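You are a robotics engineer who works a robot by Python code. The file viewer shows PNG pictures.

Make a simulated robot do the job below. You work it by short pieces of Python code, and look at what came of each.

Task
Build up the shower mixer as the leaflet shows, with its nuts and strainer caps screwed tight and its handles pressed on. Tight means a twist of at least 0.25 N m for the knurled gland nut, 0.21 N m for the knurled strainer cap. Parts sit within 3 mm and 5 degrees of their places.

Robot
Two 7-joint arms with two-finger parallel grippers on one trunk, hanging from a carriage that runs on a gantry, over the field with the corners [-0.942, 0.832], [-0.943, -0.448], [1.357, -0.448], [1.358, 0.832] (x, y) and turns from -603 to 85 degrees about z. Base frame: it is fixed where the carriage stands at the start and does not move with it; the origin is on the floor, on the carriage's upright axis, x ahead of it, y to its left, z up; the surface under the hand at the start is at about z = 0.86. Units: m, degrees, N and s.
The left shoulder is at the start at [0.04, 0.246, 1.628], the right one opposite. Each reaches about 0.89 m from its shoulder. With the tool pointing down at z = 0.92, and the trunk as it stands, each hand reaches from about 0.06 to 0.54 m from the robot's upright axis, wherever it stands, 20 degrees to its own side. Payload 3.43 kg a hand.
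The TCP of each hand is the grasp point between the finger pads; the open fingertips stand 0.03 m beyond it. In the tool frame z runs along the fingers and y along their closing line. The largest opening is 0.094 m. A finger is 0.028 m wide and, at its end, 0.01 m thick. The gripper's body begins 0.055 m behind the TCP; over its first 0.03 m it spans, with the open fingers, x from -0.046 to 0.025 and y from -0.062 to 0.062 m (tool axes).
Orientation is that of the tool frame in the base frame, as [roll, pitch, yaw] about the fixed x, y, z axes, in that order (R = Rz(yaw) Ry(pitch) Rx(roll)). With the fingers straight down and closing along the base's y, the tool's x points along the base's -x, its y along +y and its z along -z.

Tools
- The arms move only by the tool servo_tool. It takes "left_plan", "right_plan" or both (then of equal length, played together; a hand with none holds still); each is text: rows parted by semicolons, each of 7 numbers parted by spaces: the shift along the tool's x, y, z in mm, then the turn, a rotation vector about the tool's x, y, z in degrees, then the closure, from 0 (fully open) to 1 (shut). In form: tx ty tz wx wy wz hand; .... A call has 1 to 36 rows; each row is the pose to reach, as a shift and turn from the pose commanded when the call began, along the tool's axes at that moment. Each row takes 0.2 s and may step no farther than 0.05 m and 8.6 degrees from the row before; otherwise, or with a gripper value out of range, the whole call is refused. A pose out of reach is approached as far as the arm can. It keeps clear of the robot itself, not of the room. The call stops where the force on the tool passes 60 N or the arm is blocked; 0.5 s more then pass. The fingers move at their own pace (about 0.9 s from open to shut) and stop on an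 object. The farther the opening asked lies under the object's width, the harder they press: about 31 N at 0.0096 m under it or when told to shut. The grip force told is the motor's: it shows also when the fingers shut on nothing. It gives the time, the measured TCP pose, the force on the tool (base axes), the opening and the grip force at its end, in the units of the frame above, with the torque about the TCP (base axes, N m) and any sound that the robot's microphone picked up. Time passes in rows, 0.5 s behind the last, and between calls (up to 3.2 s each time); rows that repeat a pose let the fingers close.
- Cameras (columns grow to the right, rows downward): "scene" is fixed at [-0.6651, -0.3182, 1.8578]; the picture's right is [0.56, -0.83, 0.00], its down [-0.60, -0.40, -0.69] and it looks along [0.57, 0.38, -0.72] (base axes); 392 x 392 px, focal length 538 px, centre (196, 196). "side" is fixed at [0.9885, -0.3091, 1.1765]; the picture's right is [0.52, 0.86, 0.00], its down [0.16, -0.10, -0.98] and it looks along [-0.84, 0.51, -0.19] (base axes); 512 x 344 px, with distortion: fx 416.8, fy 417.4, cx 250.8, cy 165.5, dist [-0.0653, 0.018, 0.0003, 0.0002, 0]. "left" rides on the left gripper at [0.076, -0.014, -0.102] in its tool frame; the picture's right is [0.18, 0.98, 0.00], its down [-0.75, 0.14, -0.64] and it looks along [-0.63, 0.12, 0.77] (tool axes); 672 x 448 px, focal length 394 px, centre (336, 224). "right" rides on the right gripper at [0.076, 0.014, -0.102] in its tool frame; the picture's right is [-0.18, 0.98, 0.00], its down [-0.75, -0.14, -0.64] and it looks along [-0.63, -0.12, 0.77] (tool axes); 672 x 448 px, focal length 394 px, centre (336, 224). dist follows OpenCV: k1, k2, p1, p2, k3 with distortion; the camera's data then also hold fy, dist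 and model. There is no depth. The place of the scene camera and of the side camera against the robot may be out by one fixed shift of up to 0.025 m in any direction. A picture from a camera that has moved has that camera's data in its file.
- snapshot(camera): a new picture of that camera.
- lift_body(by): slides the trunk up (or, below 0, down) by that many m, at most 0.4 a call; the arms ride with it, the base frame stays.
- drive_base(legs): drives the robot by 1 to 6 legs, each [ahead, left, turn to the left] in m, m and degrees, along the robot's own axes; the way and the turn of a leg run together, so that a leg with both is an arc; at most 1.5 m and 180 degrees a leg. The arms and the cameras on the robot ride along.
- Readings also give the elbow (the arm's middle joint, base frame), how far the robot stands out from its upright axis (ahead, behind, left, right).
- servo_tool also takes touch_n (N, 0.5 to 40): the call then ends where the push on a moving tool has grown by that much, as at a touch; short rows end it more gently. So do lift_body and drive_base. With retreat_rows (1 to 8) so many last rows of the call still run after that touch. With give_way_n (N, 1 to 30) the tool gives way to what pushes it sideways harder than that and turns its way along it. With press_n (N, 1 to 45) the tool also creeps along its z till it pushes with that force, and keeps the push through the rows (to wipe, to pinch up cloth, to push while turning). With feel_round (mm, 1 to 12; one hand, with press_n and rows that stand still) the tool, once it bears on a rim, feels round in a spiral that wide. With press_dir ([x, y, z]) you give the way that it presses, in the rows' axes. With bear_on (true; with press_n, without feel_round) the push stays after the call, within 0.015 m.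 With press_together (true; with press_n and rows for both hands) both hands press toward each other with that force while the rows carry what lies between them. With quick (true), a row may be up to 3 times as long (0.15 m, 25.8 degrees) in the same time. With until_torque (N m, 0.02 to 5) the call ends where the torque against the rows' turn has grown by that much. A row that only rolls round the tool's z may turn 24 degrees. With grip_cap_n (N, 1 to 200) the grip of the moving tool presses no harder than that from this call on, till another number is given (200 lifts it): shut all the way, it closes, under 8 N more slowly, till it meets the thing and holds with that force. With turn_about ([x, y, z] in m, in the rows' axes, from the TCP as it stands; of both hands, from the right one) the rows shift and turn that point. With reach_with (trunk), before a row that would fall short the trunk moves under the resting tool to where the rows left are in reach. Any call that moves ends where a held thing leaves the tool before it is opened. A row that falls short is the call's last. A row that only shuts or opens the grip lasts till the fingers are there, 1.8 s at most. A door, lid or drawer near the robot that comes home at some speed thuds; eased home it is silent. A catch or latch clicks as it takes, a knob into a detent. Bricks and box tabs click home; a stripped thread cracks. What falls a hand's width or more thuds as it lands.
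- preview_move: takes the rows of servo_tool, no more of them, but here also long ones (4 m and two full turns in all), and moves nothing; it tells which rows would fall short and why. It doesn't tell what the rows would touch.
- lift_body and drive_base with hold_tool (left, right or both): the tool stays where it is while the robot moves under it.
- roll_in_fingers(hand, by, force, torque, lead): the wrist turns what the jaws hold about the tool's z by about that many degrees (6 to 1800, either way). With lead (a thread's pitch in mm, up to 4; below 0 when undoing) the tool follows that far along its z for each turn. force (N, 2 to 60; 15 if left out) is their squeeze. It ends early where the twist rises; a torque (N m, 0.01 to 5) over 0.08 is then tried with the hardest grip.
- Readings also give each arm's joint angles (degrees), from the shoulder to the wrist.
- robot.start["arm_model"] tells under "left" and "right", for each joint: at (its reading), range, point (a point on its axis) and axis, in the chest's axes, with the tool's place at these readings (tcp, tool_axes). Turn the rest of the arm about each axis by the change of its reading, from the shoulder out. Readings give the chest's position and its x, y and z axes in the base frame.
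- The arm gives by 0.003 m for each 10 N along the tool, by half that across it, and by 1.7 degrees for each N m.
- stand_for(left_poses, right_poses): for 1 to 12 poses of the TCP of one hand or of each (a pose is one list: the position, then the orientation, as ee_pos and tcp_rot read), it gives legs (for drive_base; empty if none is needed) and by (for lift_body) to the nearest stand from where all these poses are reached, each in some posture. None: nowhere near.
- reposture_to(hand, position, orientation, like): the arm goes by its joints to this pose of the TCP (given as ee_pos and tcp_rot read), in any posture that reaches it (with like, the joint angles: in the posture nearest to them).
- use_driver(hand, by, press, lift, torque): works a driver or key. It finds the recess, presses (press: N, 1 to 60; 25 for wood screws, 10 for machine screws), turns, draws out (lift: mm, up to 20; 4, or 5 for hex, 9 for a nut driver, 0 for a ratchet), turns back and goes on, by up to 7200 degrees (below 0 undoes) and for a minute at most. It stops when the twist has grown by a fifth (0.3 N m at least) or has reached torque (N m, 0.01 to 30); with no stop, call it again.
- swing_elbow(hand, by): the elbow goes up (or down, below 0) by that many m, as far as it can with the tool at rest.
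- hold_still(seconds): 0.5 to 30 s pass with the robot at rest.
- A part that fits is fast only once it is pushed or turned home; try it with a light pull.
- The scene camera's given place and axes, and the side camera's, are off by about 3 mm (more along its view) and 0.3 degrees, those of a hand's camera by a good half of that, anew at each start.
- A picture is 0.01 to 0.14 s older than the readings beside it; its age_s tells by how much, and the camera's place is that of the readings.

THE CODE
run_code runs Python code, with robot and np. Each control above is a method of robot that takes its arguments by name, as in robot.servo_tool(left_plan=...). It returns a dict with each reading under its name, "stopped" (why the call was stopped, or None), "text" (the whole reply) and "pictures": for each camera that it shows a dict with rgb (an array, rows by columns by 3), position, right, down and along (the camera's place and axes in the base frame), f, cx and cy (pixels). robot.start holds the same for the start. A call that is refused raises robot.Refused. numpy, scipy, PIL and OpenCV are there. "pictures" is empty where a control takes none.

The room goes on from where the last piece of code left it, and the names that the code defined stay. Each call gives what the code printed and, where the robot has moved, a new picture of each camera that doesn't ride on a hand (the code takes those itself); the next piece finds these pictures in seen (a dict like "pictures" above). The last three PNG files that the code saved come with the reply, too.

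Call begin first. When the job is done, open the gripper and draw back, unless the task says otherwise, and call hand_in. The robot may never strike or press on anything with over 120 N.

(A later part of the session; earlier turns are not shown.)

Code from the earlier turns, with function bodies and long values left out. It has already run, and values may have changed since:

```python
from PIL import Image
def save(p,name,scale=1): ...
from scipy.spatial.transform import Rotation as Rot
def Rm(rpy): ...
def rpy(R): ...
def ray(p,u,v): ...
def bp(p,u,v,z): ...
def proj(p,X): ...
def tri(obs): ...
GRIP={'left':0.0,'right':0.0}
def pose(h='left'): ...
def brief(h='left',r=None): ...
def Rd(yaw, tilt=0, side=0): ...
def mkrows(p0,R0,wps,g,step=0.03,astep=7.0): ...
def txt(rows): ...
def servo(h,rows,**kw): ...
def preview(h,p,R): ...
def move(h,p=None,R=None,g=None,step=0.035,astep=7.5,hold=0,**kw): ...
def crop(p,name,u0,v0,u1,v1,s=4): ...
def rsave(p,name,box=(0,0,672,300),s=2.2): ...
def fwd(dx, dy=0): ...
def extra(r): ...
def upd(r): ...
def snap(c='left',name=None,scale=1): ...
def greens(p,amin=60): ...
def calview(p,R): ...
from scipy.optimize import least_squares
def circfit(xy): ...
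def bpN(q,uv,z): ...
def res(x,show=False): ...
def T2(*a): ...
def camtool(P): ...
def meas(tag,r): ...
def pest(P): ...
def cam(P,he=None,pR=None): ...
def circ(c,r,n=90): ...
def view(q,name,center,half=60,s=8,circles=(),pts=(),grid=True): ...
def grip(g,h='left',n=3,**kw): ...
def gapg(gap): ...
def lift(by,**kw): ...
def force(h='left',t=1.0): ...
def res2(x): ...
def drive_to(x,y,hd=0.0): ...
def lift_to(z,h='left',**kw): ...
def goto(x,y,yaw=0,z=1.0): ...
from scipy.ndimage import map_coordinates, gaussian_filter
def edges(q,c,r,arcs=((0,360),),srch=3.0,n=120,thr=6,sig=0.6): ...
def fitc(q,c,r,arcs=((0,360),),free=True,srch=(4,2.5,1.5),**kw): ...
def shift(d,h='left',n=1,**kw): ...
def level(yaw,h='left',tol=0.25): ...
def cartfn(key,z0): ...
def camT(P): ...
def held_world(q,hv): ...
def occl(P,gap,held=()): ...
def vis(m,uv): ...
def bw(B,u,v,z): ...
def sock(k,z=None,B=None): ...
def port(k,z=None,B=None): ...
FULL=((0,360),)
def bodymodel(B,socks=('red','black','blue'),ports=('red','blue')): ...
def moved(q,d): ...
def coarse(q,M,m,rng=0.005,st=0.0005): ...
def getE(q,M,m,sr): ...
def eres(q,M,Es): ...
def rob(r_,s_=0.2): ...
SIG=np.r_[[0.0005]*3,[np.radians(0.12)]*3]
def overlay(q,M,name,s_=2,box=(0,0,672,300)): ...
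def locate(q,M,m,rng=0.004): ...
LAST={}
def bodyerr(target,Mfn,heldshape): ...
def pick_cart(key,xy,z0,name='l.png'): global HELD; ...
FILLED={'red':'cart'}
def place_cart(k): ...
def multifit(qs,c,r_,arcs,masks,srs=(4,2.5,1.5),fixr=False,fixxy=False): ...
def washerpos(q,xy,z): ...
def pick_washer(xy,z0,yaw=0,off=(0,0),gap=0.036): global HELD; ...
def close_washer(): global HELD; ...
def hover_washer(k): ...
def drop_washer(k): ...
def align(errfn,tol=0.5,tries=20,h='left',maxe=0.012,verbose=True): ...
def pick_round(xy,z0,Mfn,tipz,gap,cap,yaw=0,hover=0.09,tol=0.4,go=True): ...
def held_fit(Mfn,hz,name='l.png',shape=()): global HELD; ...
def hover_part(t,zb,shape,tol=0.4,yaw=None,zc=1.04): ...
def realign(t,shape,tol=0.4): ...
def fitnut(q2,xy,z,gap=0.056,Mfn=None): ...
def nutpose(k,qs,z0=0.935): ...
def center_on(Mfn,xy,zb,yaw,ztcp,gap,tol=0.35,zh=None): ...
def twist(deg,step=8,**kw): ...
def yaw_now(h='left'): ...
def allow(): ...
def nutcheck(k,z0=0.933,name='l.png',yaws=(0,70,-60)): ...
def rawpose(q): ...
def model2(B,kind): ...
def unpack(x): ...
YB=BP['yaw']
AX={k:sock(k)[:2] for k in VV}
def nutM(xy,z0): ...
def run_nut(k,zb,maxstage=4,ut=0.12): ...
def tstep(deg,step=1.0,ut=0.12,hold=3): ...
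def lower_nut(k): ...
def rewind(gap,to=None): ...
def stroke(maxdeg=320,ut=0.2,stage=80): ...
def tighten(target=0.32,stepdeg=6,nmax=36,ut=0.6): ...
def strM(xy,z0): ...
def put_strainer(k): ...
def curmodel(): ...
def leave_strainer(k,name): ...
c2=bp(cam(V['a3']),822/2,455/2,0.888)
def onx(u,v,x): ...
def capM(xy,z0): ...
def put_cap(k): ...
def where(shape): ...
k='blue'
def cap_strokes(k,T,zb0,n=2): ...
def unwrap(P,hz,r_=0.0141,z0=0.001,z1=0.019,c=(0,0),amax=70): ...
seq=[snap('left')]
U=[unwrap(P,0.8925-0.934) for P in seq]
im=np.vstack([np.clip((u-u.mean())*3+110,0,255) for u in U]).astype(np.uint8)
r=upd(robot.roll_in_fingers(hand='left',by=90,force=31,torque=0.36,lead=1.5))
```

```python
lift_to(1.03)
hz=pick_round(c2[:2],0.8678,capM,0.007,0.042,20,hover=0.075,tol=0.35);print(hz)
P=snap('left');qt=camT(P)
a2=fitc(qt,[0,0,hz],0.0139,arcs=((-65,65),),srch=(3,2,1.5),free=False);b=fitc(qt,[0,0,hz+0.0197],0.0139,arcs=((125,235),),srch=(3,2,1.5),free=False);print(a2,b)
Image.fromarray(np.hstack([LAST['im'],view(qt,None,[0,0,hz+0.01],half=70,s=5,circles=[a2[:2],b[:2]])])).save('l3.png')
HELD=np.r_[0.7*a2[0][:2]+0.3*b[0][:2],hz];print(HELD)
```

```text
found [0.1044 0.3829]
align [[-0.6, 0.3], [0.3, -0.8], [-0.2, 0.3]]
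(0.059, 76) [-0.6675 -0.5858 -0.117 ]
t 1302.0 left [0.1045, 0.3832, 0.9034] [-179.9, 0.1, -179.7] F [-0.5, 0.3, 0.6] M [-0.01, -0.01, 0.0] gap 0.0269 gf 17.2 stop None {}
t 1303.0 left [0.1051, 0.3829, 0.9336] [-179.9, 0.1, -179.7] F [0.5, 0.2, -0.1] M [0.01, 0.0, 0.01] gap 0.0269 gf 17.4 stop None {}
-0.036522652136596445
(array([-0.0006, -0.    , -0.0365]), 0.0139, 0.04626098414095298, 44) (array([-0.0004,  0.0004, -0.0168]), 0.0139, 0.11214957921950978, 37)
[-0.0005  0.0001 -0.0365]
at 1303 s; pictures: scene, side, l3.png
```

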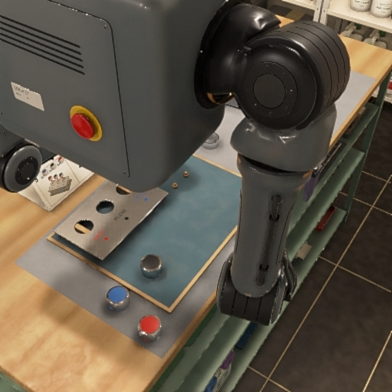

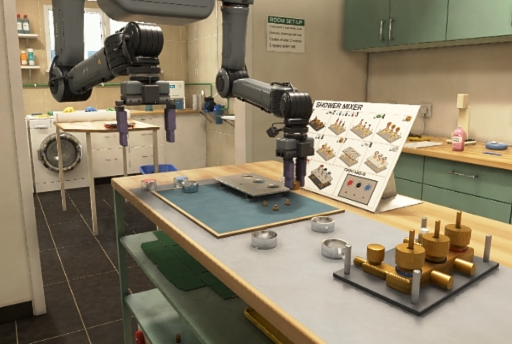

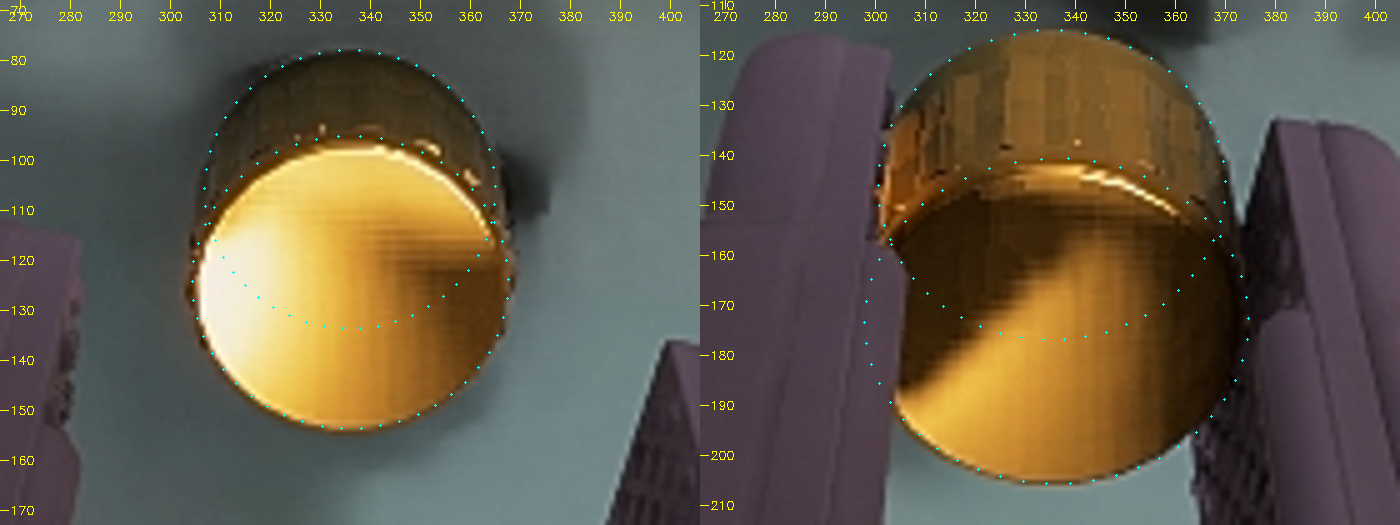

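```python
HELD=np.array([0.0001,0.0001,-0.0374]);k='red'
dep=put_cap('red')
if dep<0.0035:
    r=servo('left',[[0,0,0,0,0,0,1]]*4,press_n=6,feel_round=1.5);brief()
q2=where((0.014,0.021));print(port('red'));view(q2,'l.png',held_world(q2,HELD)+[0,0,0.004],half=70,s=7);crop(snap('side'),'d.png',390,200,470,270,10)
```

```text
align [[-2.9, 0.0], [0.3, -0.7], [-0.0, -0.6], [0.8, 0.2], [-0.8, 0.6], [0.9, 0.2], [0.2, -0.4], [0.8, 0.1], [-0.8, 0.6], [-0.6, 0.5], [-0.6, 0.4], [0.9, 0.1], [0.7, 0.1], [-0.1, -0.6], [-0.8, 0.4], [-0.7, 0.2], [-0.7, 0.3], [0.2, -1.2], [0.3, -0.6], [0.3, -0.4]]
[-0.1462 -0.5788 -0.1441] (0.07, 173) [0.5276 0.3689 0.9144] [0.5279 0.3685]
  >> stopped: the force on the tool changed by as much as was asked; the commanded pose is now the measured one
t 1323.5 left [0.527, 0.3685, 0.9359] [-180.0, 0.1, -173.9] F [-0.2, -0.9, 1.1] M [0.02, -0.03, -0.01] gap 0.027 gf 17.3 stop the force on the tool changed by as much as was asked; the commanded pose is now the measured one {}
below rim 0.0044046205474700395
(0.071, 86) [0.528  0.3688 0.8978]
[0.5279 0.3685 0.9023]
at 1324 s; pictures: scene, side, l2.png, l.png, d.png
```

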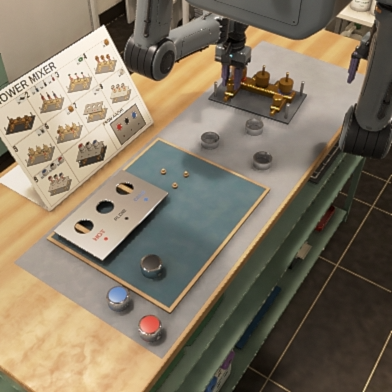

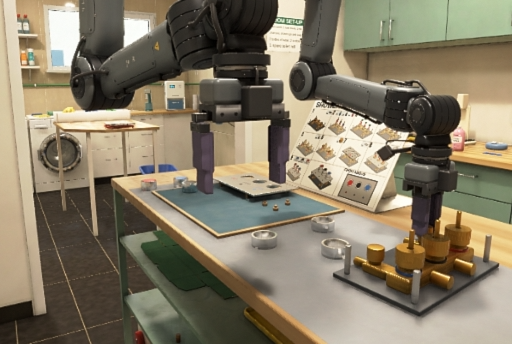

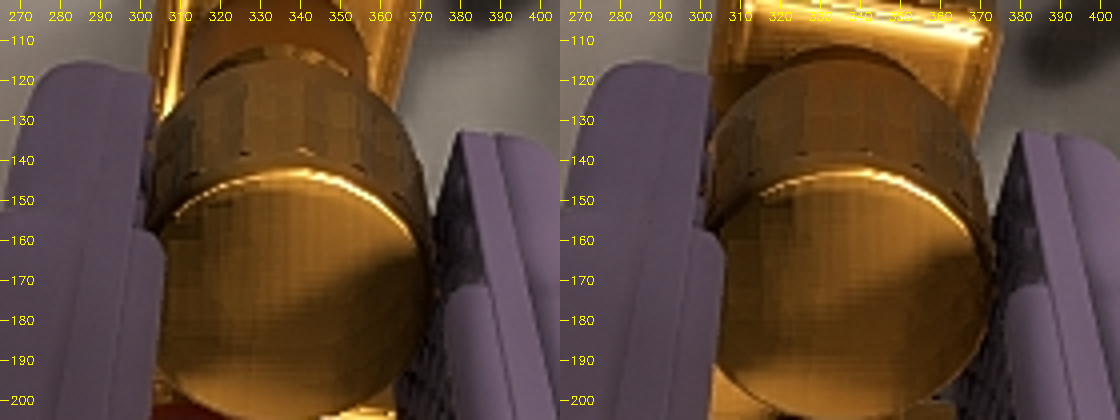

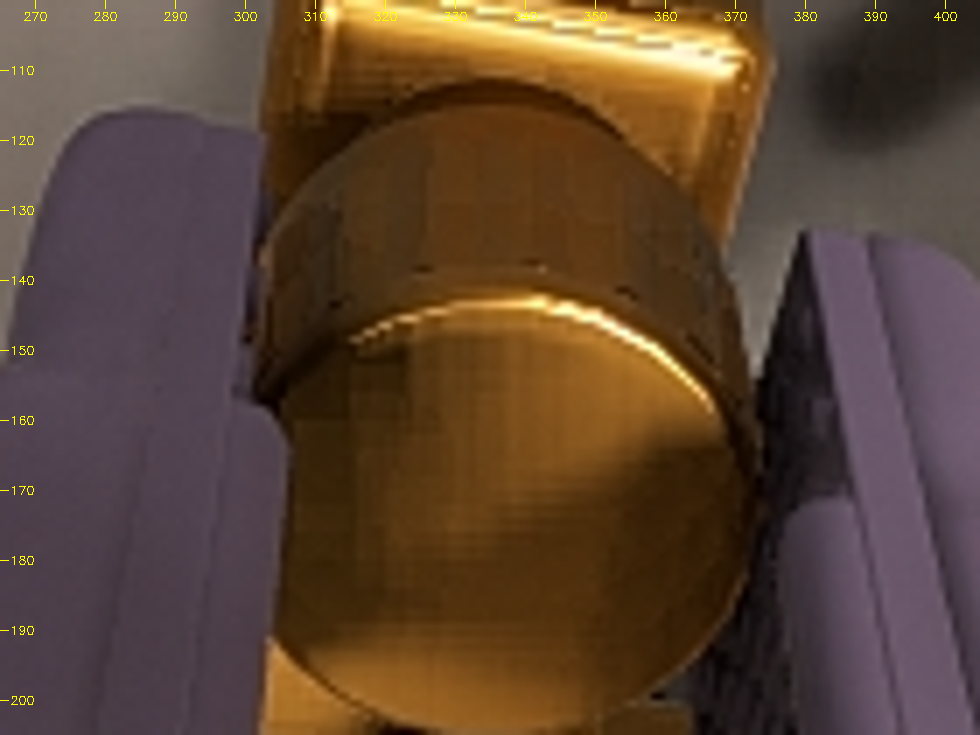

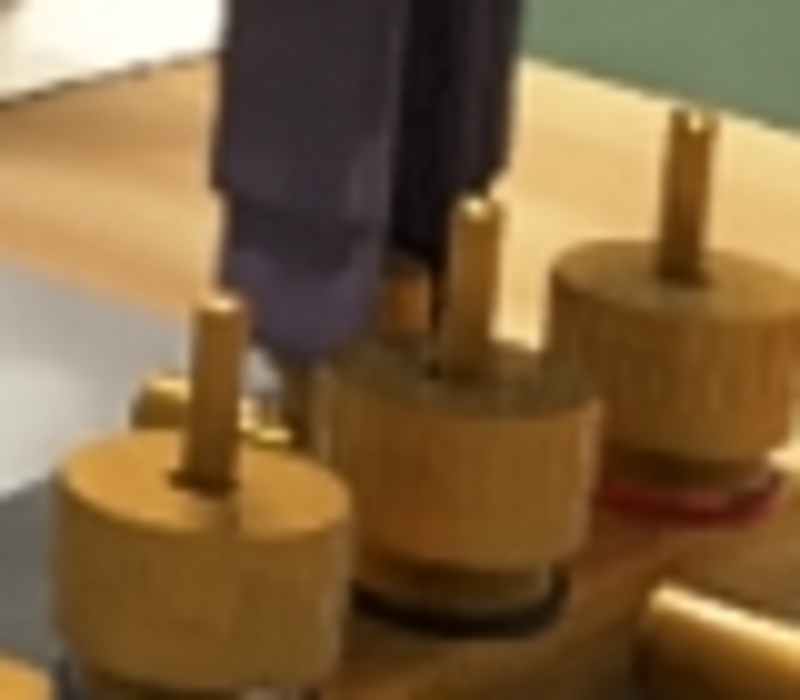

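```python
FILLED['pred']='cap'
T,hit=stroke(240,ut=0.15,stage=60);print(T,hit)
if not hit: T,hit=cap_strokes('red',T,0.8972,n=3)
print(T,hit,yaw_now())
```

```text
turned 60 [0.5277, 0.3688, 0.9338] M [-0.01, 0.04, 0.05] F [-0.7, 0.1, 3.8] 0.0269 [240.0, -240.0]
  turned 120 [0.5275, 0.3688, 0.9337] M [0.03, -0.01, 0.04] F [-0.4, 0.1, 3.5] 0.0269 [180.0, -300.0]
  turned 180 [0.5274, 0.369, 0.9335] M [0.05, -0.01, -0.01] F [-0.4, -0.8, 0.2] 0.0269 [120.0, -360.0]
  turned 240 [0.5276, 0.3691, 0.9333] M [0.05, 0.02, 0.01] F [-0.3, 0.5, 3.7] 0.0269 [60.0, -360.0]
240.10000000000002 False
align [[1.9, -3.4], [-3.5, 2.3], [-1.1, 1.1], [-0.1, 2.5], [0.6, 0.8], [0.7, 0.8], [0.5, 0.2]]
(0.064, 63) [0.5274 0.3684 0.9331]
  turned 63 [0.5278, 0.3688, 0.9333] M [-0.03, 0.01, 0.0] F [-1.1, 0.7, 2.2] 0.0265 [310.0, -160.0]
  turned 126 [0.5278, 0.369, 0.9331] M [-0.04, 0.11, 0.04] F [-0.2, -0.1, 3.3] 0.0265 [240.0, -220.0]
  turned 189 [0.5276, 0.3686, 0.9343] M [-0.05, 0.05, 0.05] F [2.0, 0.1, 1.7] 0.0265 [180.0, -280.0]
  turned 252 [0.5277, 0.3685, 0.9341] M [-0.03, 0.03, 0.02] F [0.4, 0.2, 3.1] 0.0265 [120.0, -350.0]
  turned 315 [0.5278, 0.3685, 0.9339] M [0.02, -0.03, 0.05] F [0.3, -0.2, 4.0] 0.0265 [60.0, -360.0]
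total 555.2 False
align [[1.2, 0.4], [-0.7, -2.8], [-0.2, 1.4], [0.2, -2.8], [0.5, 0.7], [-0.4, -2.8], [-2.1, 1.4], [-1.2, 1.9], [1.0, 1.2], [1.1, 1.1], [-0.4, -2.6], [0.5, 1.7], [1.0, 0.9], [1.1, 1.0], [0.2, 0.2]]
(0.106, 52) [0.5277 0.3683 0.9312]
  turned 63 [0.5268, 0.3684, 0.9316] M [0.04, 0.04, 0.04] F [-1.7, 0.1, 5.7] 0.0268 [310.0, -160.0]
  turned 126 [0.5269, 0.3688, 0.9314] M [-0.02, 0.05, 0.05] F [-1.7, -0.2, 7.2] 0.0268 [250.0, -220.0]
  turned 189 [0.5279, 0.3686, 0.9299] M [-0.02, 0.03, -0.02] F [-0.7, -0.3, 4.1] 0.0268 [180.0, -290.0]
  turned 252 [0.5281, 0.3683, 0.9297] M [-0.04, 0.0, 0.02] F [2.1, -0.1, 3.9] 0.0268 [120.0, -360.0]
  turned 315 [0.5282, 0.3672, 0.9302] M [0.05, 0.01, 0.04] F [1.0, -0.1, 3.7] 0.0268 [60.0, -360.0]
total 870.2 False
align [[-0.1, 0.8], [-0.1, -0.1]]
(0.133, 62) [0.528  0.3686 0.93  ]
  turned 63 [0.5286, 0.3673, 0.9309] M [0.08, 0.02, 0.0] F [-0.6, -0.4, 5.6] 0.0265 [310.0, -170.0]
  turned 126 [0.5285, 0.3669, 0.9308] M [0.01, -0.03, 0.05] F [0.6, -1.5, 3.7] 0.0265 [250.0, -230.0]
  turned 189 [0.5279, 0.3667, 0.9312] M [0.03, 0.04, 0.06] F [-0.7, -3.5, 5.4] 0.0265 [180.0, -290.0]
  turned 251 [0.5277, 0.3669, 0.9311] M [0.03, -0.02, 0.18] F [-2.3, -2.6, 4.1] 0.0265 [120.0, -360.0]
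total 1121.6000000000001 True
1121.6000000000001 True -170.70000000000002
at 1396 s; pictures: scene, side, l.png
```

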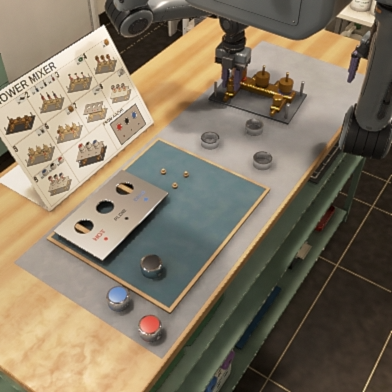

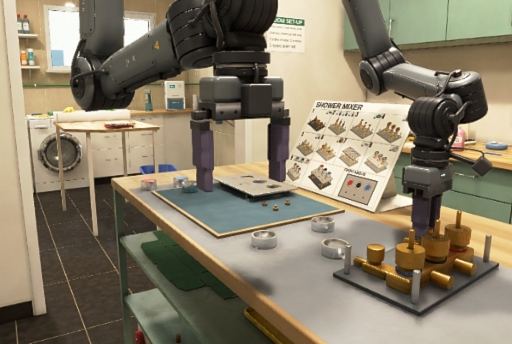

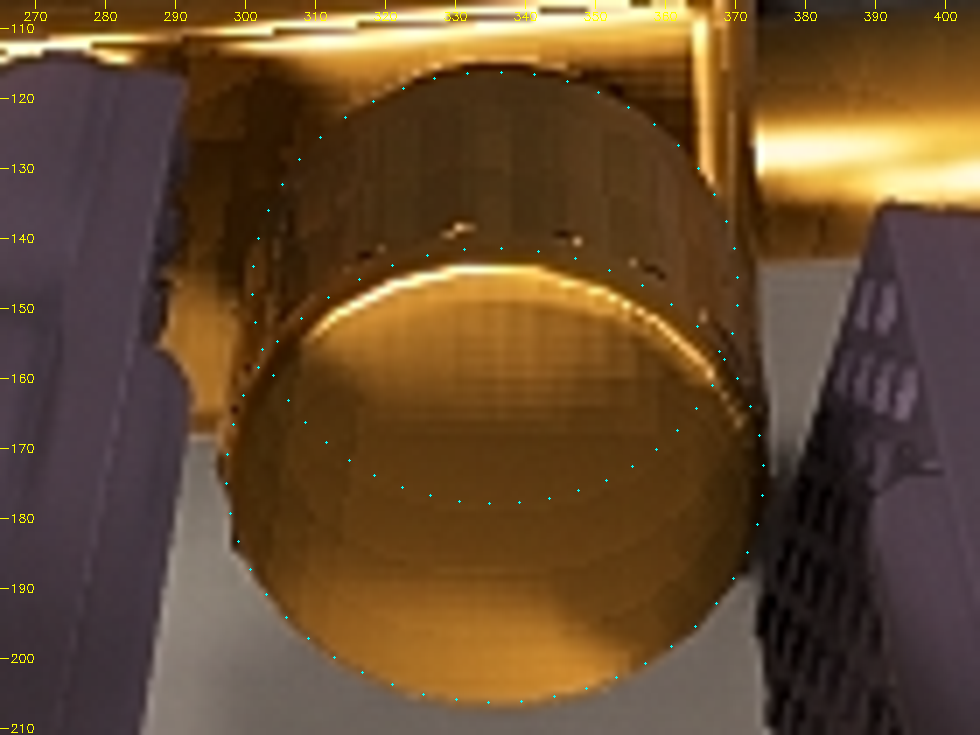

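```python
for yt in(50,30):
    rewind(0.036,to=yt)
    q2=center_on(capM,port(k)[:2],0.8925,yt,0.931,0.036,tol=0.5)
    grip(1.0,n=2,grip_cap_n=200);brief()
    r=upd(robot.roll_in_fingers(hand='left',by=180,force=31,torque=0.36,lead=1.5));GRIP['left']=gapg(r['left_finger_gap']);brief();print(yaw_now())
```

```text
align [[-0.8, -0.5], [0.9, -0.8], [0.4, 0.4], [0.4, 0.2]]
(0.132, 64) [0.5275 0.3683 0.929 ]
t 1406.2 left [0.5272, 0.3687, 0.93] [-179.7, -0.1, -130.0] F [0.5, 0.0, 0.7] M [0.08, 0.01, -0.03] gap 0.0267 gf 31.5 stop None {}
  >> fingers rolled: 180.0 | strokes: 2
t 1415.3 left [0.5272, 0.3685, 0.9301] [180.0, -0.2, 50.4] F [-1.0, -0.2, 0.9] M [0.02, -0.01, 0.03] gap 0.0414 gf 0.0 stop None {}
-129.6
align [[0.7, 2.5], [0.4, -0.3]]
(0.106, 71) [0.5275 0.3688 0.9296]
t 1421.5 left [0.5278, 0.3682, 0.931] [180.0, -0.1, -150.4] F [-0.6, -3.0, 0.1] M [-0.05, 0.07, 0.15] gap 0.0268 gf 30.4 stop None {}
  >> fingers rolled: 22.0 | strokes: 2 | stopped: the twist at the wrist rose to the torque asked for
t 1432.9 left [0.5288, 0.3686, 0.9316] [179.9, 0.0, 179.9] F [-0.6, -0.3, -0.1] M [0.0, -0.01, -0.05] gap 0.0422 gf 0.1 stop the twist at the wrist rose to the torque asked for {}
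-0.1000000000000008
at 1433 s; pictures: scene, side
```

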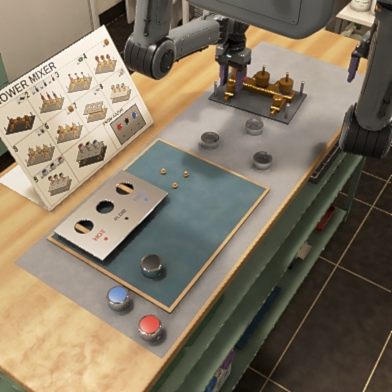

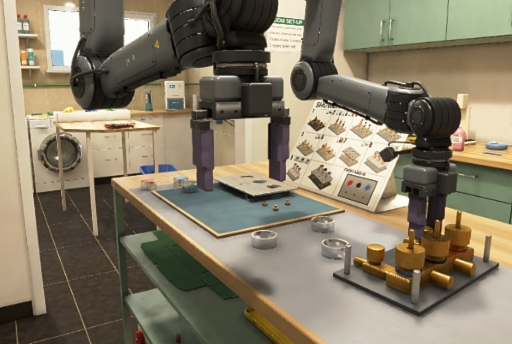

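```python
grip(1.0,n=2,grip_cap_n=200);brief()
seq=[snap('left')]
for i in range(7):
    tstep(3,step=1.5,ut=0.55,hold=2);seq.append(snap('left'))
U=[unwrap(P,0.8925-0.931) for P in seq]
im=np.vstack([np.clip((u-u.mean())*3+110,0,255) for u in U]).astype(np.uint8);Image.fromarray(im).resize((1120,880)).save('l.png')
```

```text
t 1434.1 left [0.5288, 0.3686, 0.9316] [179.8, 0.0, -180.0] F [-0.5, 0.0, 1.0] M [-0.16, 0.07, 0.16] gap 0.0259 gf 30.8 stop None {}
   yaw -3.1 M [-0.29, 0.06, 0.3] F [1.3, -2.3, 0.5] gap 0.0259 30.9 
   yaw -5.6 M [0.0, -0.03, 0.47] F [1.0, -3.8, -0.1] gap 0.0261 30.8 
   yaw -8.2 M [-0.24, 0.03, 0.41] F [1.0, -1.4, 0.9] gap 0.0266 30.9 
   yaw -11.4 M [0.01, -0.04, 0.36] F [0.7, -2.6, -0.1] gap 0.0269 31.3 
   yaw -14.9 M [-0.12, 0.03, 0.31] F [-1.1, -3.9, 4.1] gap 0.027 30.6 
   yaw -17.8 M [-0.09, -0.01, 0.23] F [-1.1, -2.1, 0.8] gap 0.0269 31.4 
   yaw -20.8 M [0.04, -0.06, 0.3] F [0.6, -2.8, 0.1] gap 0.0269 31.5
at 1441 s; pictures: scene, side, l.png
```

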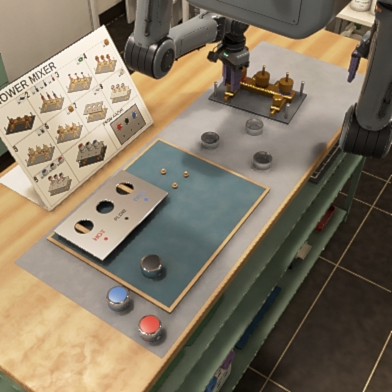

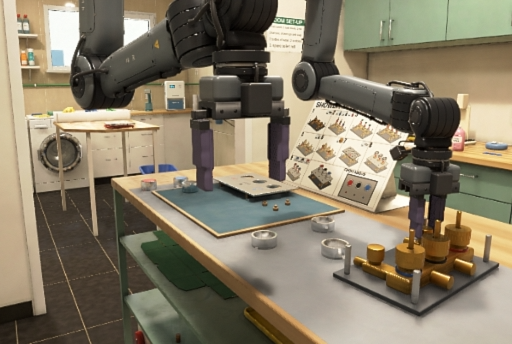

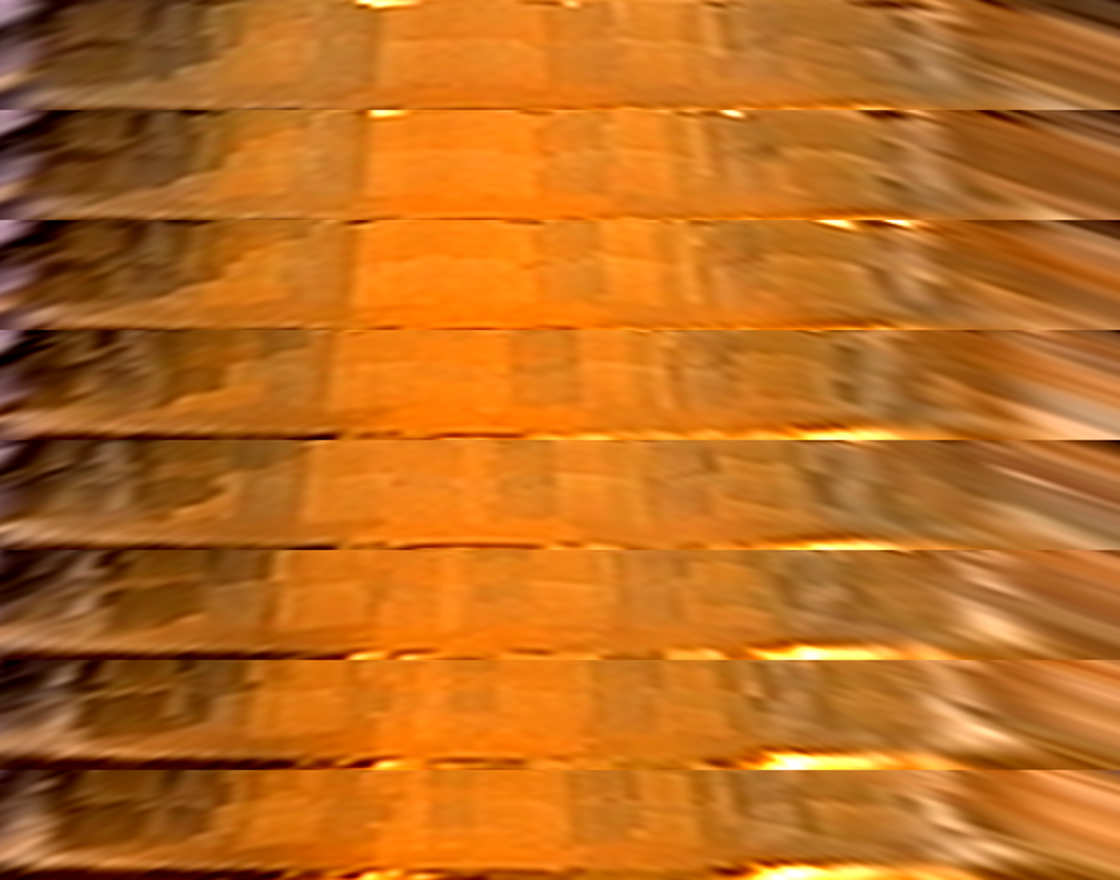

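```python
grip(gapg(0.036));lift_to(1.0);k='blue'
move('left',[*port(k)[:2],1.0],Rd(YB),hold=1);goto(*port(k)[:2],YB,1.0)
move('left',[*port(k)[:2],1.0],Rd(36),hold=1);level(36);lift_to(0.96)
q,e=align(lambda q:port(k)[:2]-locate(q,curmodel(),occl(q,0.036))['p'][:2],0.8)
q2=center_on(capM,port(k)[:2],0.8925,36,0.930,0.036,tol=0.5)
grip(1.0,n=2,grip_cap_n=200);brief()
seq=[snap('left')];n=0
for i in range(16):
    r=tstep(3,step=1.5,ut=0.55,hold=2);seq.append(snap('left'));n+=r['left_moment'][2]>0.33
    if n>=2: break
U=[unwrap(P,0.8925-0.930) for P in seq]
im=np.vstack([np.clip((u-u.mean())*3+110,0,255) for u in U]).astype(np.uint8);Image.fromarray(im).resize((1120,60*len(U))).save('l.png')
```

```text
align [[1.3, -1.1], [-0.2, -0.9], [-0.2, 0.3]]
align [[-0.4, 0.7], [0.2, -0.1]]
(0.196, 35) [0.5438 0.2201 0.9296]
t 1458.9 left [0.5435, 0.22, 0.9285] [-179.7, 0.1, -143.9] F [1.9, -2.2, 0.5] M [-0.21, -0.07, 0.03] gap 0.0269 gf 31.3 stop None {}
   yaw 33.4 M [-0.03, 0.03, 0.05] F [2.8, -1.1, 3.2] gap 0.0268 30.9 
   yaw 30.2 M [0.22, 0.1, 0.05] F [4.4, -1.2, 1.7] gap 0.0265 31.4 
   yaw 27.5 M [0.02, -0.01, 0.17] F [2.7, -3.2, 2.0] gap 0.0261 30.6 
   yaw 24.4 M [0.13, -0.05, 0.2] F [2.0, -3.6, 2.5] gap 0.0262 30.9 
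   yaw 21.8 M [-0.13, -0.09, 0.46] F [2.0, -2.8, 0.2] gap 0.0262 30.7 
   yaw 19.1 M [-0.1, -0.01, 0.38] F [3.8, -2.8, 0.4] gap 0.0262 30.7
at 1465 s; pictures: scene, side, l.png
```

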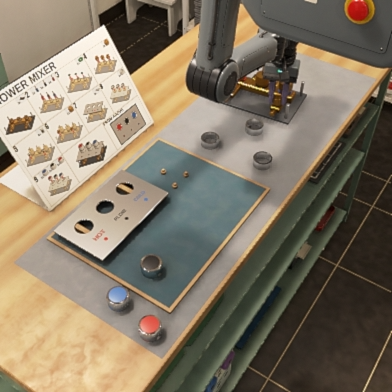

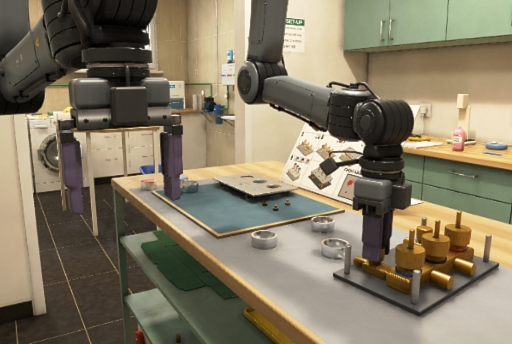

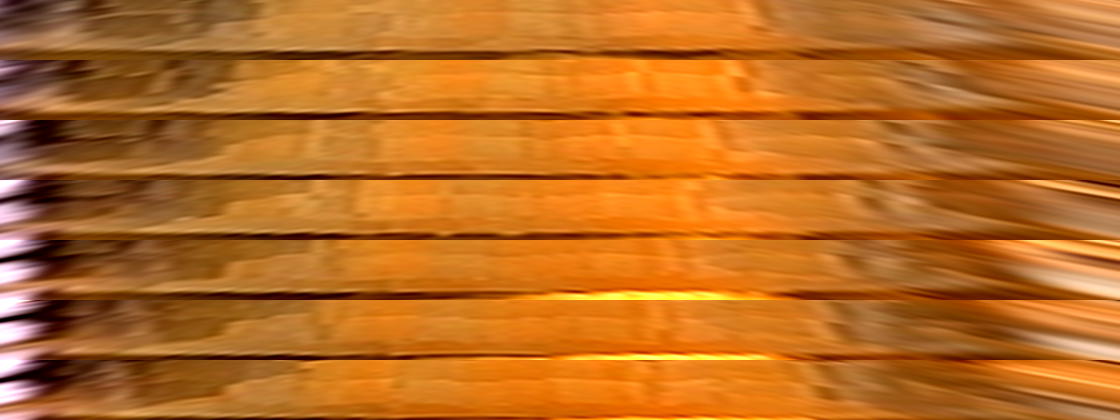

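```python
grip(gapg(0.036));lift_to(1.005)
for k,yw in(('blue',11.3),('black',-3.3),('red',-18)):
    grip(gapg(0.054));goto(*AX[k],yw+45,1.005)
    center_on(nutM,AX[k],0.9082,yw+45,0.9425,0.054,tol=0.45,zh=1.005)
    grip(1.0,n=2,grip_cap_n=200);brief();n=0
    for i in range(10):
        r=tstep(2.5,step=1.25,ut=0.75,hold=2);n+=r['left_moment'][2]>=0.35
        if n>=2 or r['stopped']: break
    grip(gapg(0.054));lift_to(1.005)
move('left',None,Rd(YB));brief()
```

```text
align [[-1.7, -2.6], [-0.2, 0.8], [-0.0, 0.7], [0.6, -0.2], [-0.4, -0.7], [-0.4, -0.5], [0.4, 0.8], [0.3, 0.8], [-0.2, -0.6], [-0.1, -0.6]]
(0.103, 189) [0.6056 0.2272 0.9424]
t 1485.1 left [0.6049, 0.2257, 0.9419] [179.9, 0.0, -123.4] F [-0.2, -0.4, 0.5] M [0.19, 0.48, -0.03] gap 0.0387 gf 31.1 stop None {}
   yaw 54.6 M [0.32, 0.17, 0.22] F [-3.3, -1.4, 4.3] gap 0.0387 30.8 
   yaw 51.9 M [-0.25, 0.17, 0.06] F [-1.1, 0.4, 1.1] gap 0.0387 31.3 
   yaw 49.6 M [0.46, 0.22, 0.12] F [0.1, -0.6, 0.4] gap 0.0387 31.4 
   yaw 46.7 M [0.56, 0.17, 0.17] F [3.0, 0.6, 0.6] gap 0.0387 31.5 
   yaw 44.6 M [-0.37, -0.14, 0.32] F [-0.2, 2.8, -0.1] gap 0.0387 30.6 
   yaw 42.0 M [-0.48, -0.18, 0.35] F [1.8, 2.2, 1.0] gap 0.0387 31.1 
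   yaw 39.6 M [0.38, 0.09, 0.58] F [0.6, -1.3, 0.6] gap 0.0387 30.9 
align [[-1.8, -1.7], [-0.6, 0.4], [0.4, -0.4], [-0.2, 0.7], [-0.3, 0.6], [0.3, -0.5]]
(0.1, 182) [0.5971 0.3014 0.9446]
t 1509.7 left [0.5977, 0.3006, 0.945] [179.8, 0.0, -138.6] F [0.1, -1.2, 1.9] M [0.4, 0.18, 0.08] gap 0.0385 gf 31.3 stop None {}
   yaw 39.5 M [0.51, 0.15, 0.26] F [-0.1, -2.2, -0.1] gap 0.0385 31.3 
   yaw 36.9 M [-0.29, -0.23, 0.41] F [-1.1, -0.2, -0.3] gap 0.0385 31.2 
   yaw 34.7 M [0.56, 0.07, 0.37] F [-0.1, -0.8, 0.2] gap 0.0385 30.8 
align [[1.3, 0.8], [-0.4, -0.2], [-0.4, -0.1]]
(0.085, 183) [0.5897 0.3753 0.9421]
t 1528.3 left [0.5902, 0.3752, 0.9415] [179.9, 0.0, -152.7] F [-1.3, 1.2, 0.1] M [0.34, 0.11, -0.12] gap 0.0387 gf 31.2 stop None {}
   yaw 25.1 M [-0.2, 0.05, -0.02] F [2.1, 2.8, -0.1] gap 0.0387 31.0 
   yaw 22.4 M [0.64, -0.02, 0.36] F [2.3, 0.4, -0.5] gap 0.0387 31.1 
   yaw 20.1 M [0.51, -0.08, 0.55] F [2.2, 0.3, 0.4] gap 0.0387 31.1 
t 1535.5 left [0.5878, 0.3743, 1.0039] [-179.9, -0.1, -174.0] F [0.4, -0.8, 0.3] M [0.02, -0.02, 0.0] gap 0.0545 gf 0.1 stop None {}
at 1536 s; pictures: scene, side
```

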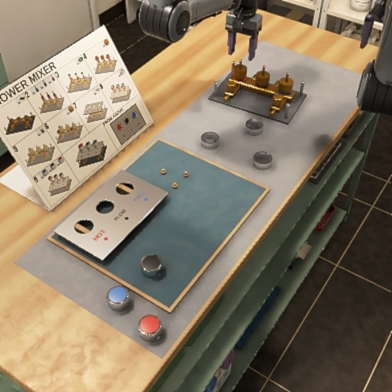

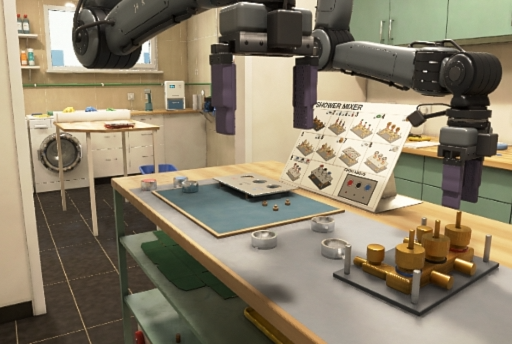

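```python
grip(0.0);lift_to(1.03)
PLV=[]
goto(-0.13,0.36,0,1.03)
for p,yw in[((-0.16,0.36,0.99),0),((-0.07,0.36,0.99),0),((-0.05,0.33,1.0),80),((0.02,0.35,0.99),0),((-0.05,0.36,1.0),-70)]:
    move('left',p,Rd(yw),hold=1);PLV.append(cam(snap('left')))
move('left',[-0.05,0.34,1.02],Rd(0))
PL=dict(x=-0.052,y=0.3718,yaw=-90,pitch=0.0747,z=0.8885,rh=0.022,du=-0.0665,rd=0.005)
def plateM(B):
    return [(bw(B,0,j*B['pitch'],B['z']),B['rh'],((-85,85),)) for j in(-1,0,1)]+[(bw(B,B['du'],j*B['pitch'],B['z']),B['rd'],FULL) for j in(-1,0,1)]
PL['yaw']=90
for j,n in enumerate(['l.png','l2.png','l3.png']): Image.fromarray(np.vstack([overlay(q,plateM(PL),None) for q in PLV[2*j:2*j+2]])).save(n)
```

```text
at 1555 s; pictures: scene, side, l.png, l2.png, l3.png
```

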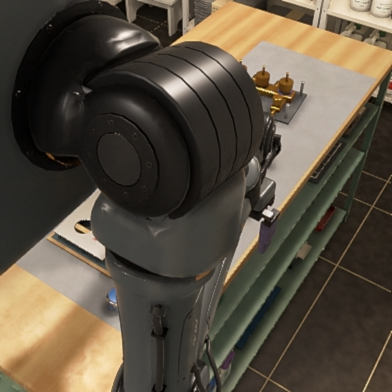

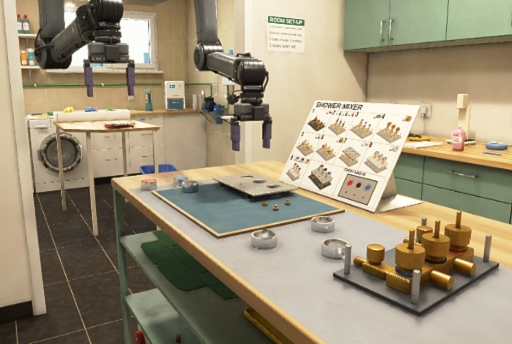

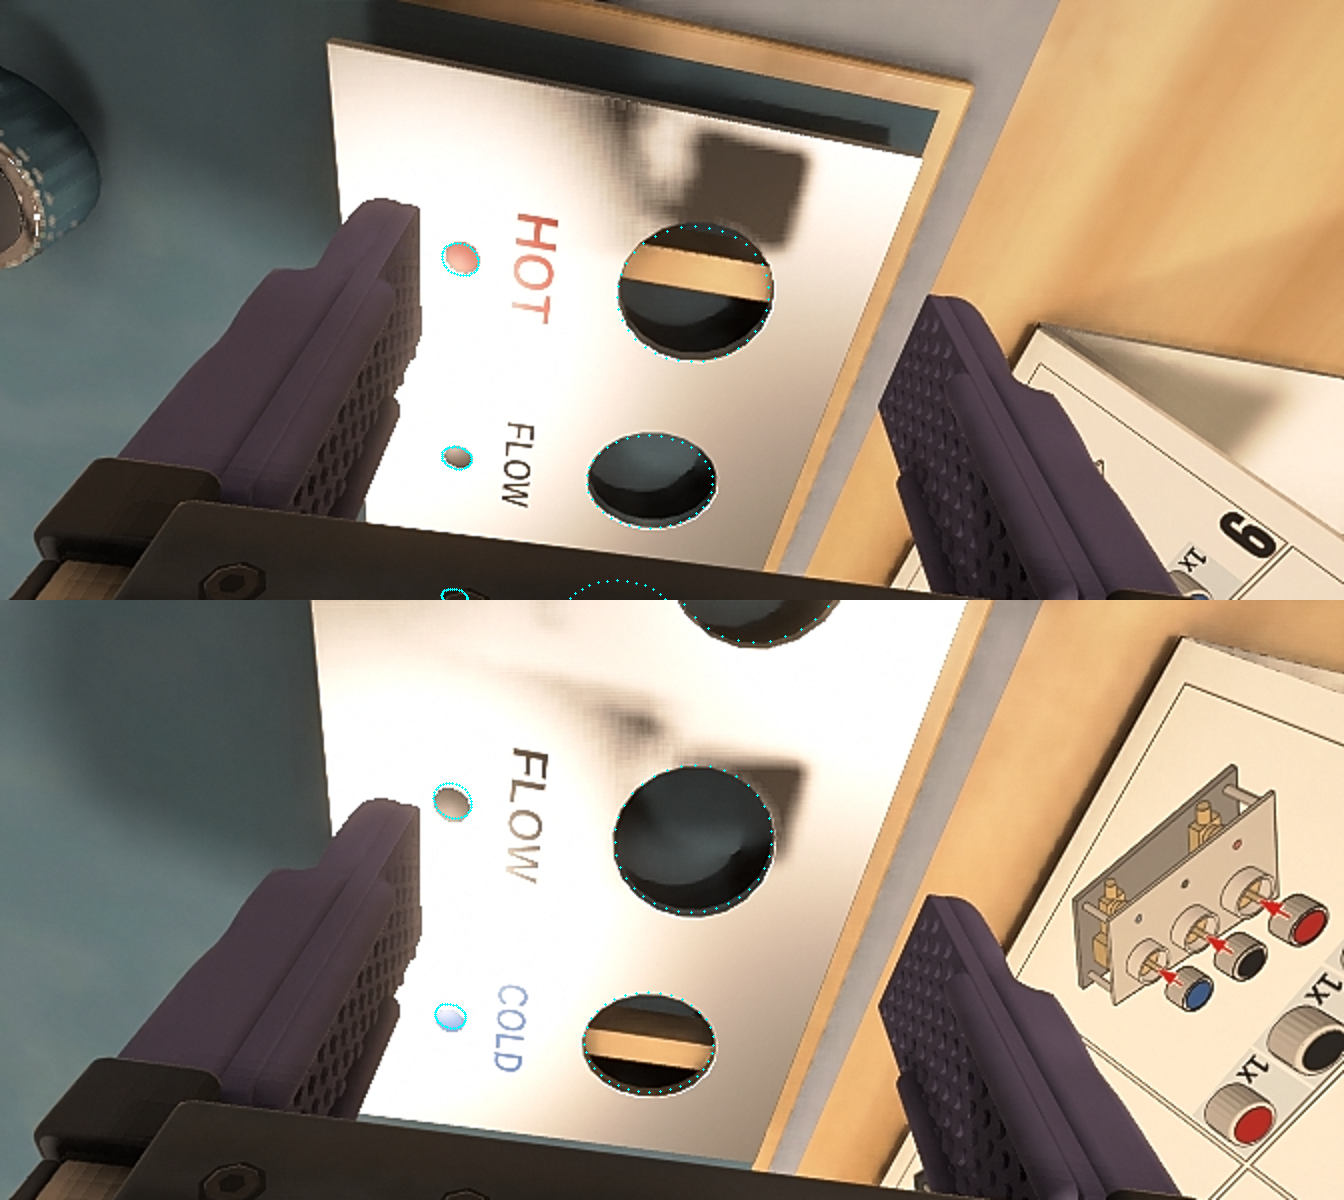

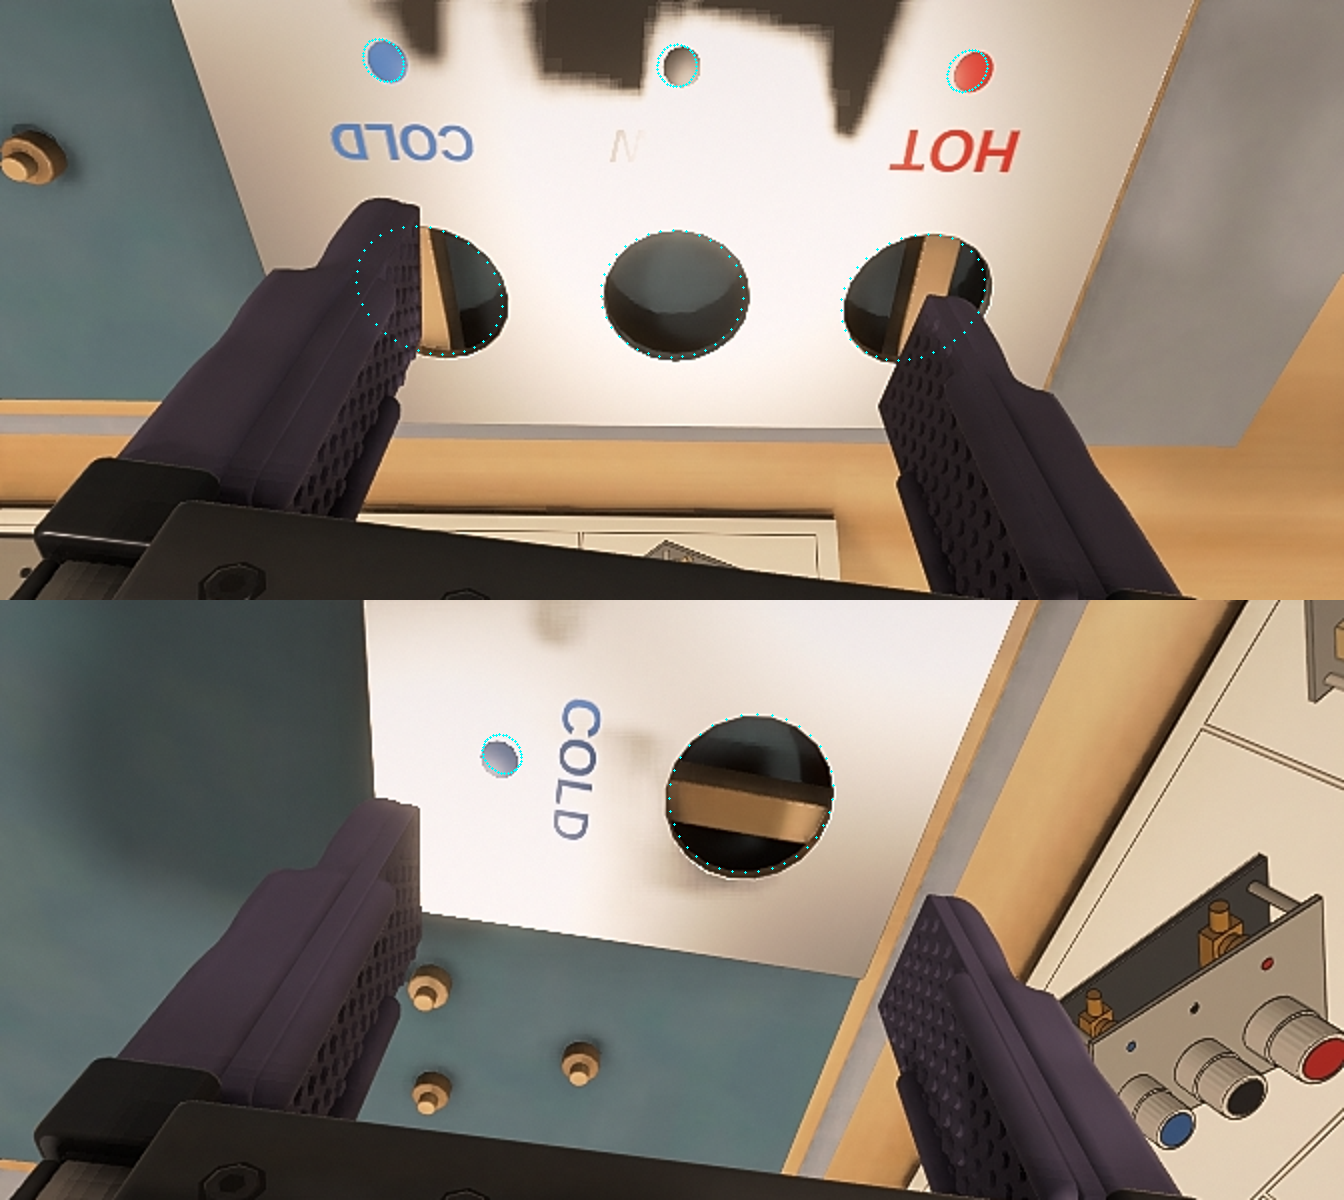

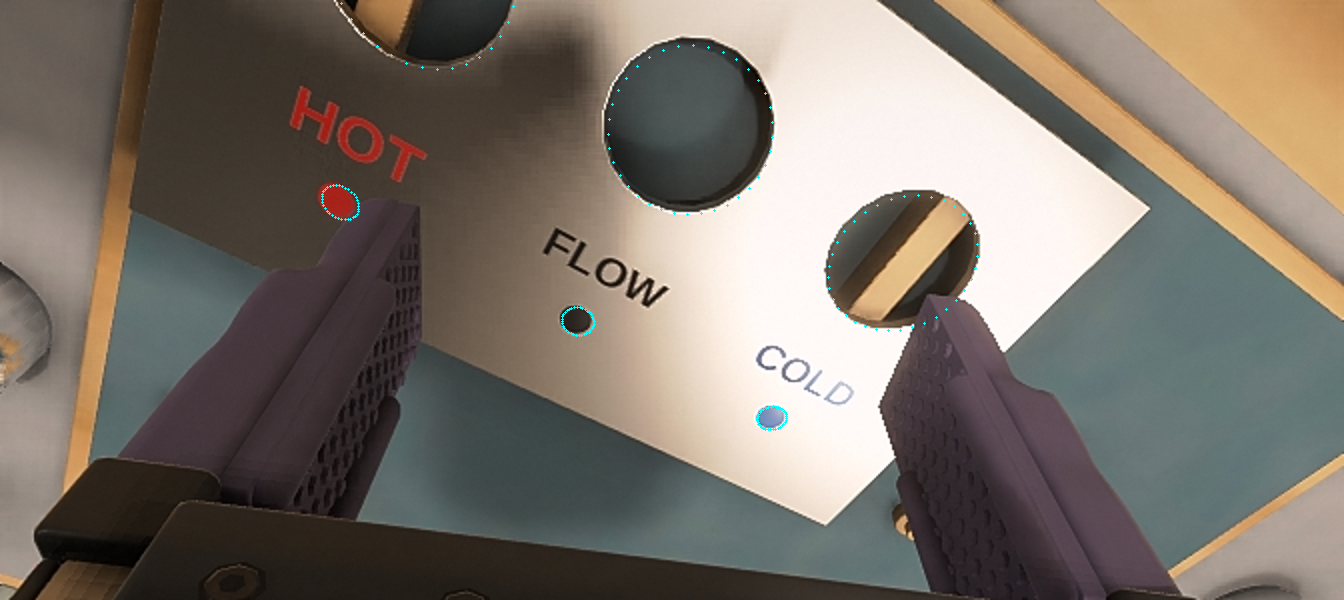

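```python
MO=occl(PLV[0],0.0937);PL['rh']=0.0225
def plateM(B):
    return [(bw(B,0,j*B['pitch'],B['z']),B['rh'],FULL) for j in(-1,0,1)]+[(bw(B,B['du'],j*B['pitch'],B['z']),B['rd'],FULL) for j in(-1,0,1)]
Dp=np.array([np.r_[coarse(q,plateM(PL),MO,0.003),0,0,0] for q in PLV]);kp=list(PL)
for sr in(2.5,1.5):
    EE=[getE(moved(q,d),plateM(PL),MO,sr) for q,d in zip(PLV,Dp)]
    def f(x):
        B=dict(zip(kp,x[:len(kp)]));D=x[len(kp):].reshape(-1,6);M=plateM(B)
        return np.concatenate([rob(eres(moved(q,d),M,Es)) for q,d,Es in zip(PLV,D,EE)]+[(D/SIG).ravel()])
    so=least_squares(f,np.r_[[PL[k_] for k_ in kp],Dp.ravel()],x_scale='jac',max_nfev=20)
    PL=dict(zip(kp,so.x[:len(kp)]));Dp=so.x[len(kp):].reshape(-1,6)
print({k_:round(float(v),4) for k_,v in PL.items()},Dp[:,:3]*1000)
def toplate(X,B=None):
    B=B or PL;a=np.radians(B['yaw']);d=np.array(X[:2])-[B['x'],B['y']];return np.array([d@[np.cos(a),np.sin(a)],d@[-np.sin(a),np.cos(a)]])*1000
for i,u,v in[(0,328,43),(0,922,157),(3,862,377),(4,826,525),(4,1150,208),(4,131,207)]:
    print(toplate(bp(moved(PLV[i],Dp[i]),u/2,v/2,PL['z'])))
q=moved(PLV[0],Dp[0]);view(q,'l.png',[180,30],half=30,s=12,pts=[bw(PL,-0.1,0.125,PL['z']-t_) for t_ in(0,0.002,0.004)])
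TH=15
def hands(c,yaw,half=0.125,zc=None,th=TH,dtip=0.010):
    # c: middle of the hold line, zc: height of the plate's lower edge
    out={}
    for h,sg in(('left',1),('right',-1)):
        R=Rd(yaw,0,-sg*th);Rz=Rot.from_euler('z',yaw,degrees=True).as_matrix()
        contact=np.array([c[0],c[1],zc])+Rz@[0,sg*half,0]
        out[h]=(contact-R@[0,sg*0.0478,0.03-dtip],R)
    return out
H=hands(bw(PL,-0.0275,0,0),PL['yaw'],zc=PL['z']-0.003);print(H['left'][0],H['left'][1][:,2],H['right'][0],H['right'][1][:,2])
r=robot.stand_for(left_poses=[list(H['left'][0])+list(rpy(H['left'][1]))],right_poses=[list(H['right'][0])+list(rpy(H['right'][1]))]);print(r['text'])
```

```text
{'x': -0.0522, 'y': 0.3723, 'yaw': 90.0335, 'pitch': 0.0749, 'z': 0.8887, 'rh': 0.0226, 'du': -0.0669, 'rd': 0.0049} [[ 0.1848 -0.2437  0.5726]
 [-0.8272  0.1178 -0.3348]
 [ 0.8869 -0.056  -0.0764]
 [-0.9679  0.6391 -0.2217]
 [ 0.7226 -0.4565  0.0607]]
[-98.6448 124.6691]
[ 49.0679 124.9739]
[  48.8401 -124.0392]
[ -99.0295 -124.3382]
[  49.4975 -123.9756]
[-98.6249 123.7012]
[-0.1362  0.3447  0.9174] [ 0.2588  0.0002 -0.9659] [0.0318 0.3448 0.9174] [-0.2588 -0.0002 -0.9659]
legs: [[0.15, 0.15, 0.0]]
by: -0.3
at 1555 s; pictures: scene, side, l.png
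```

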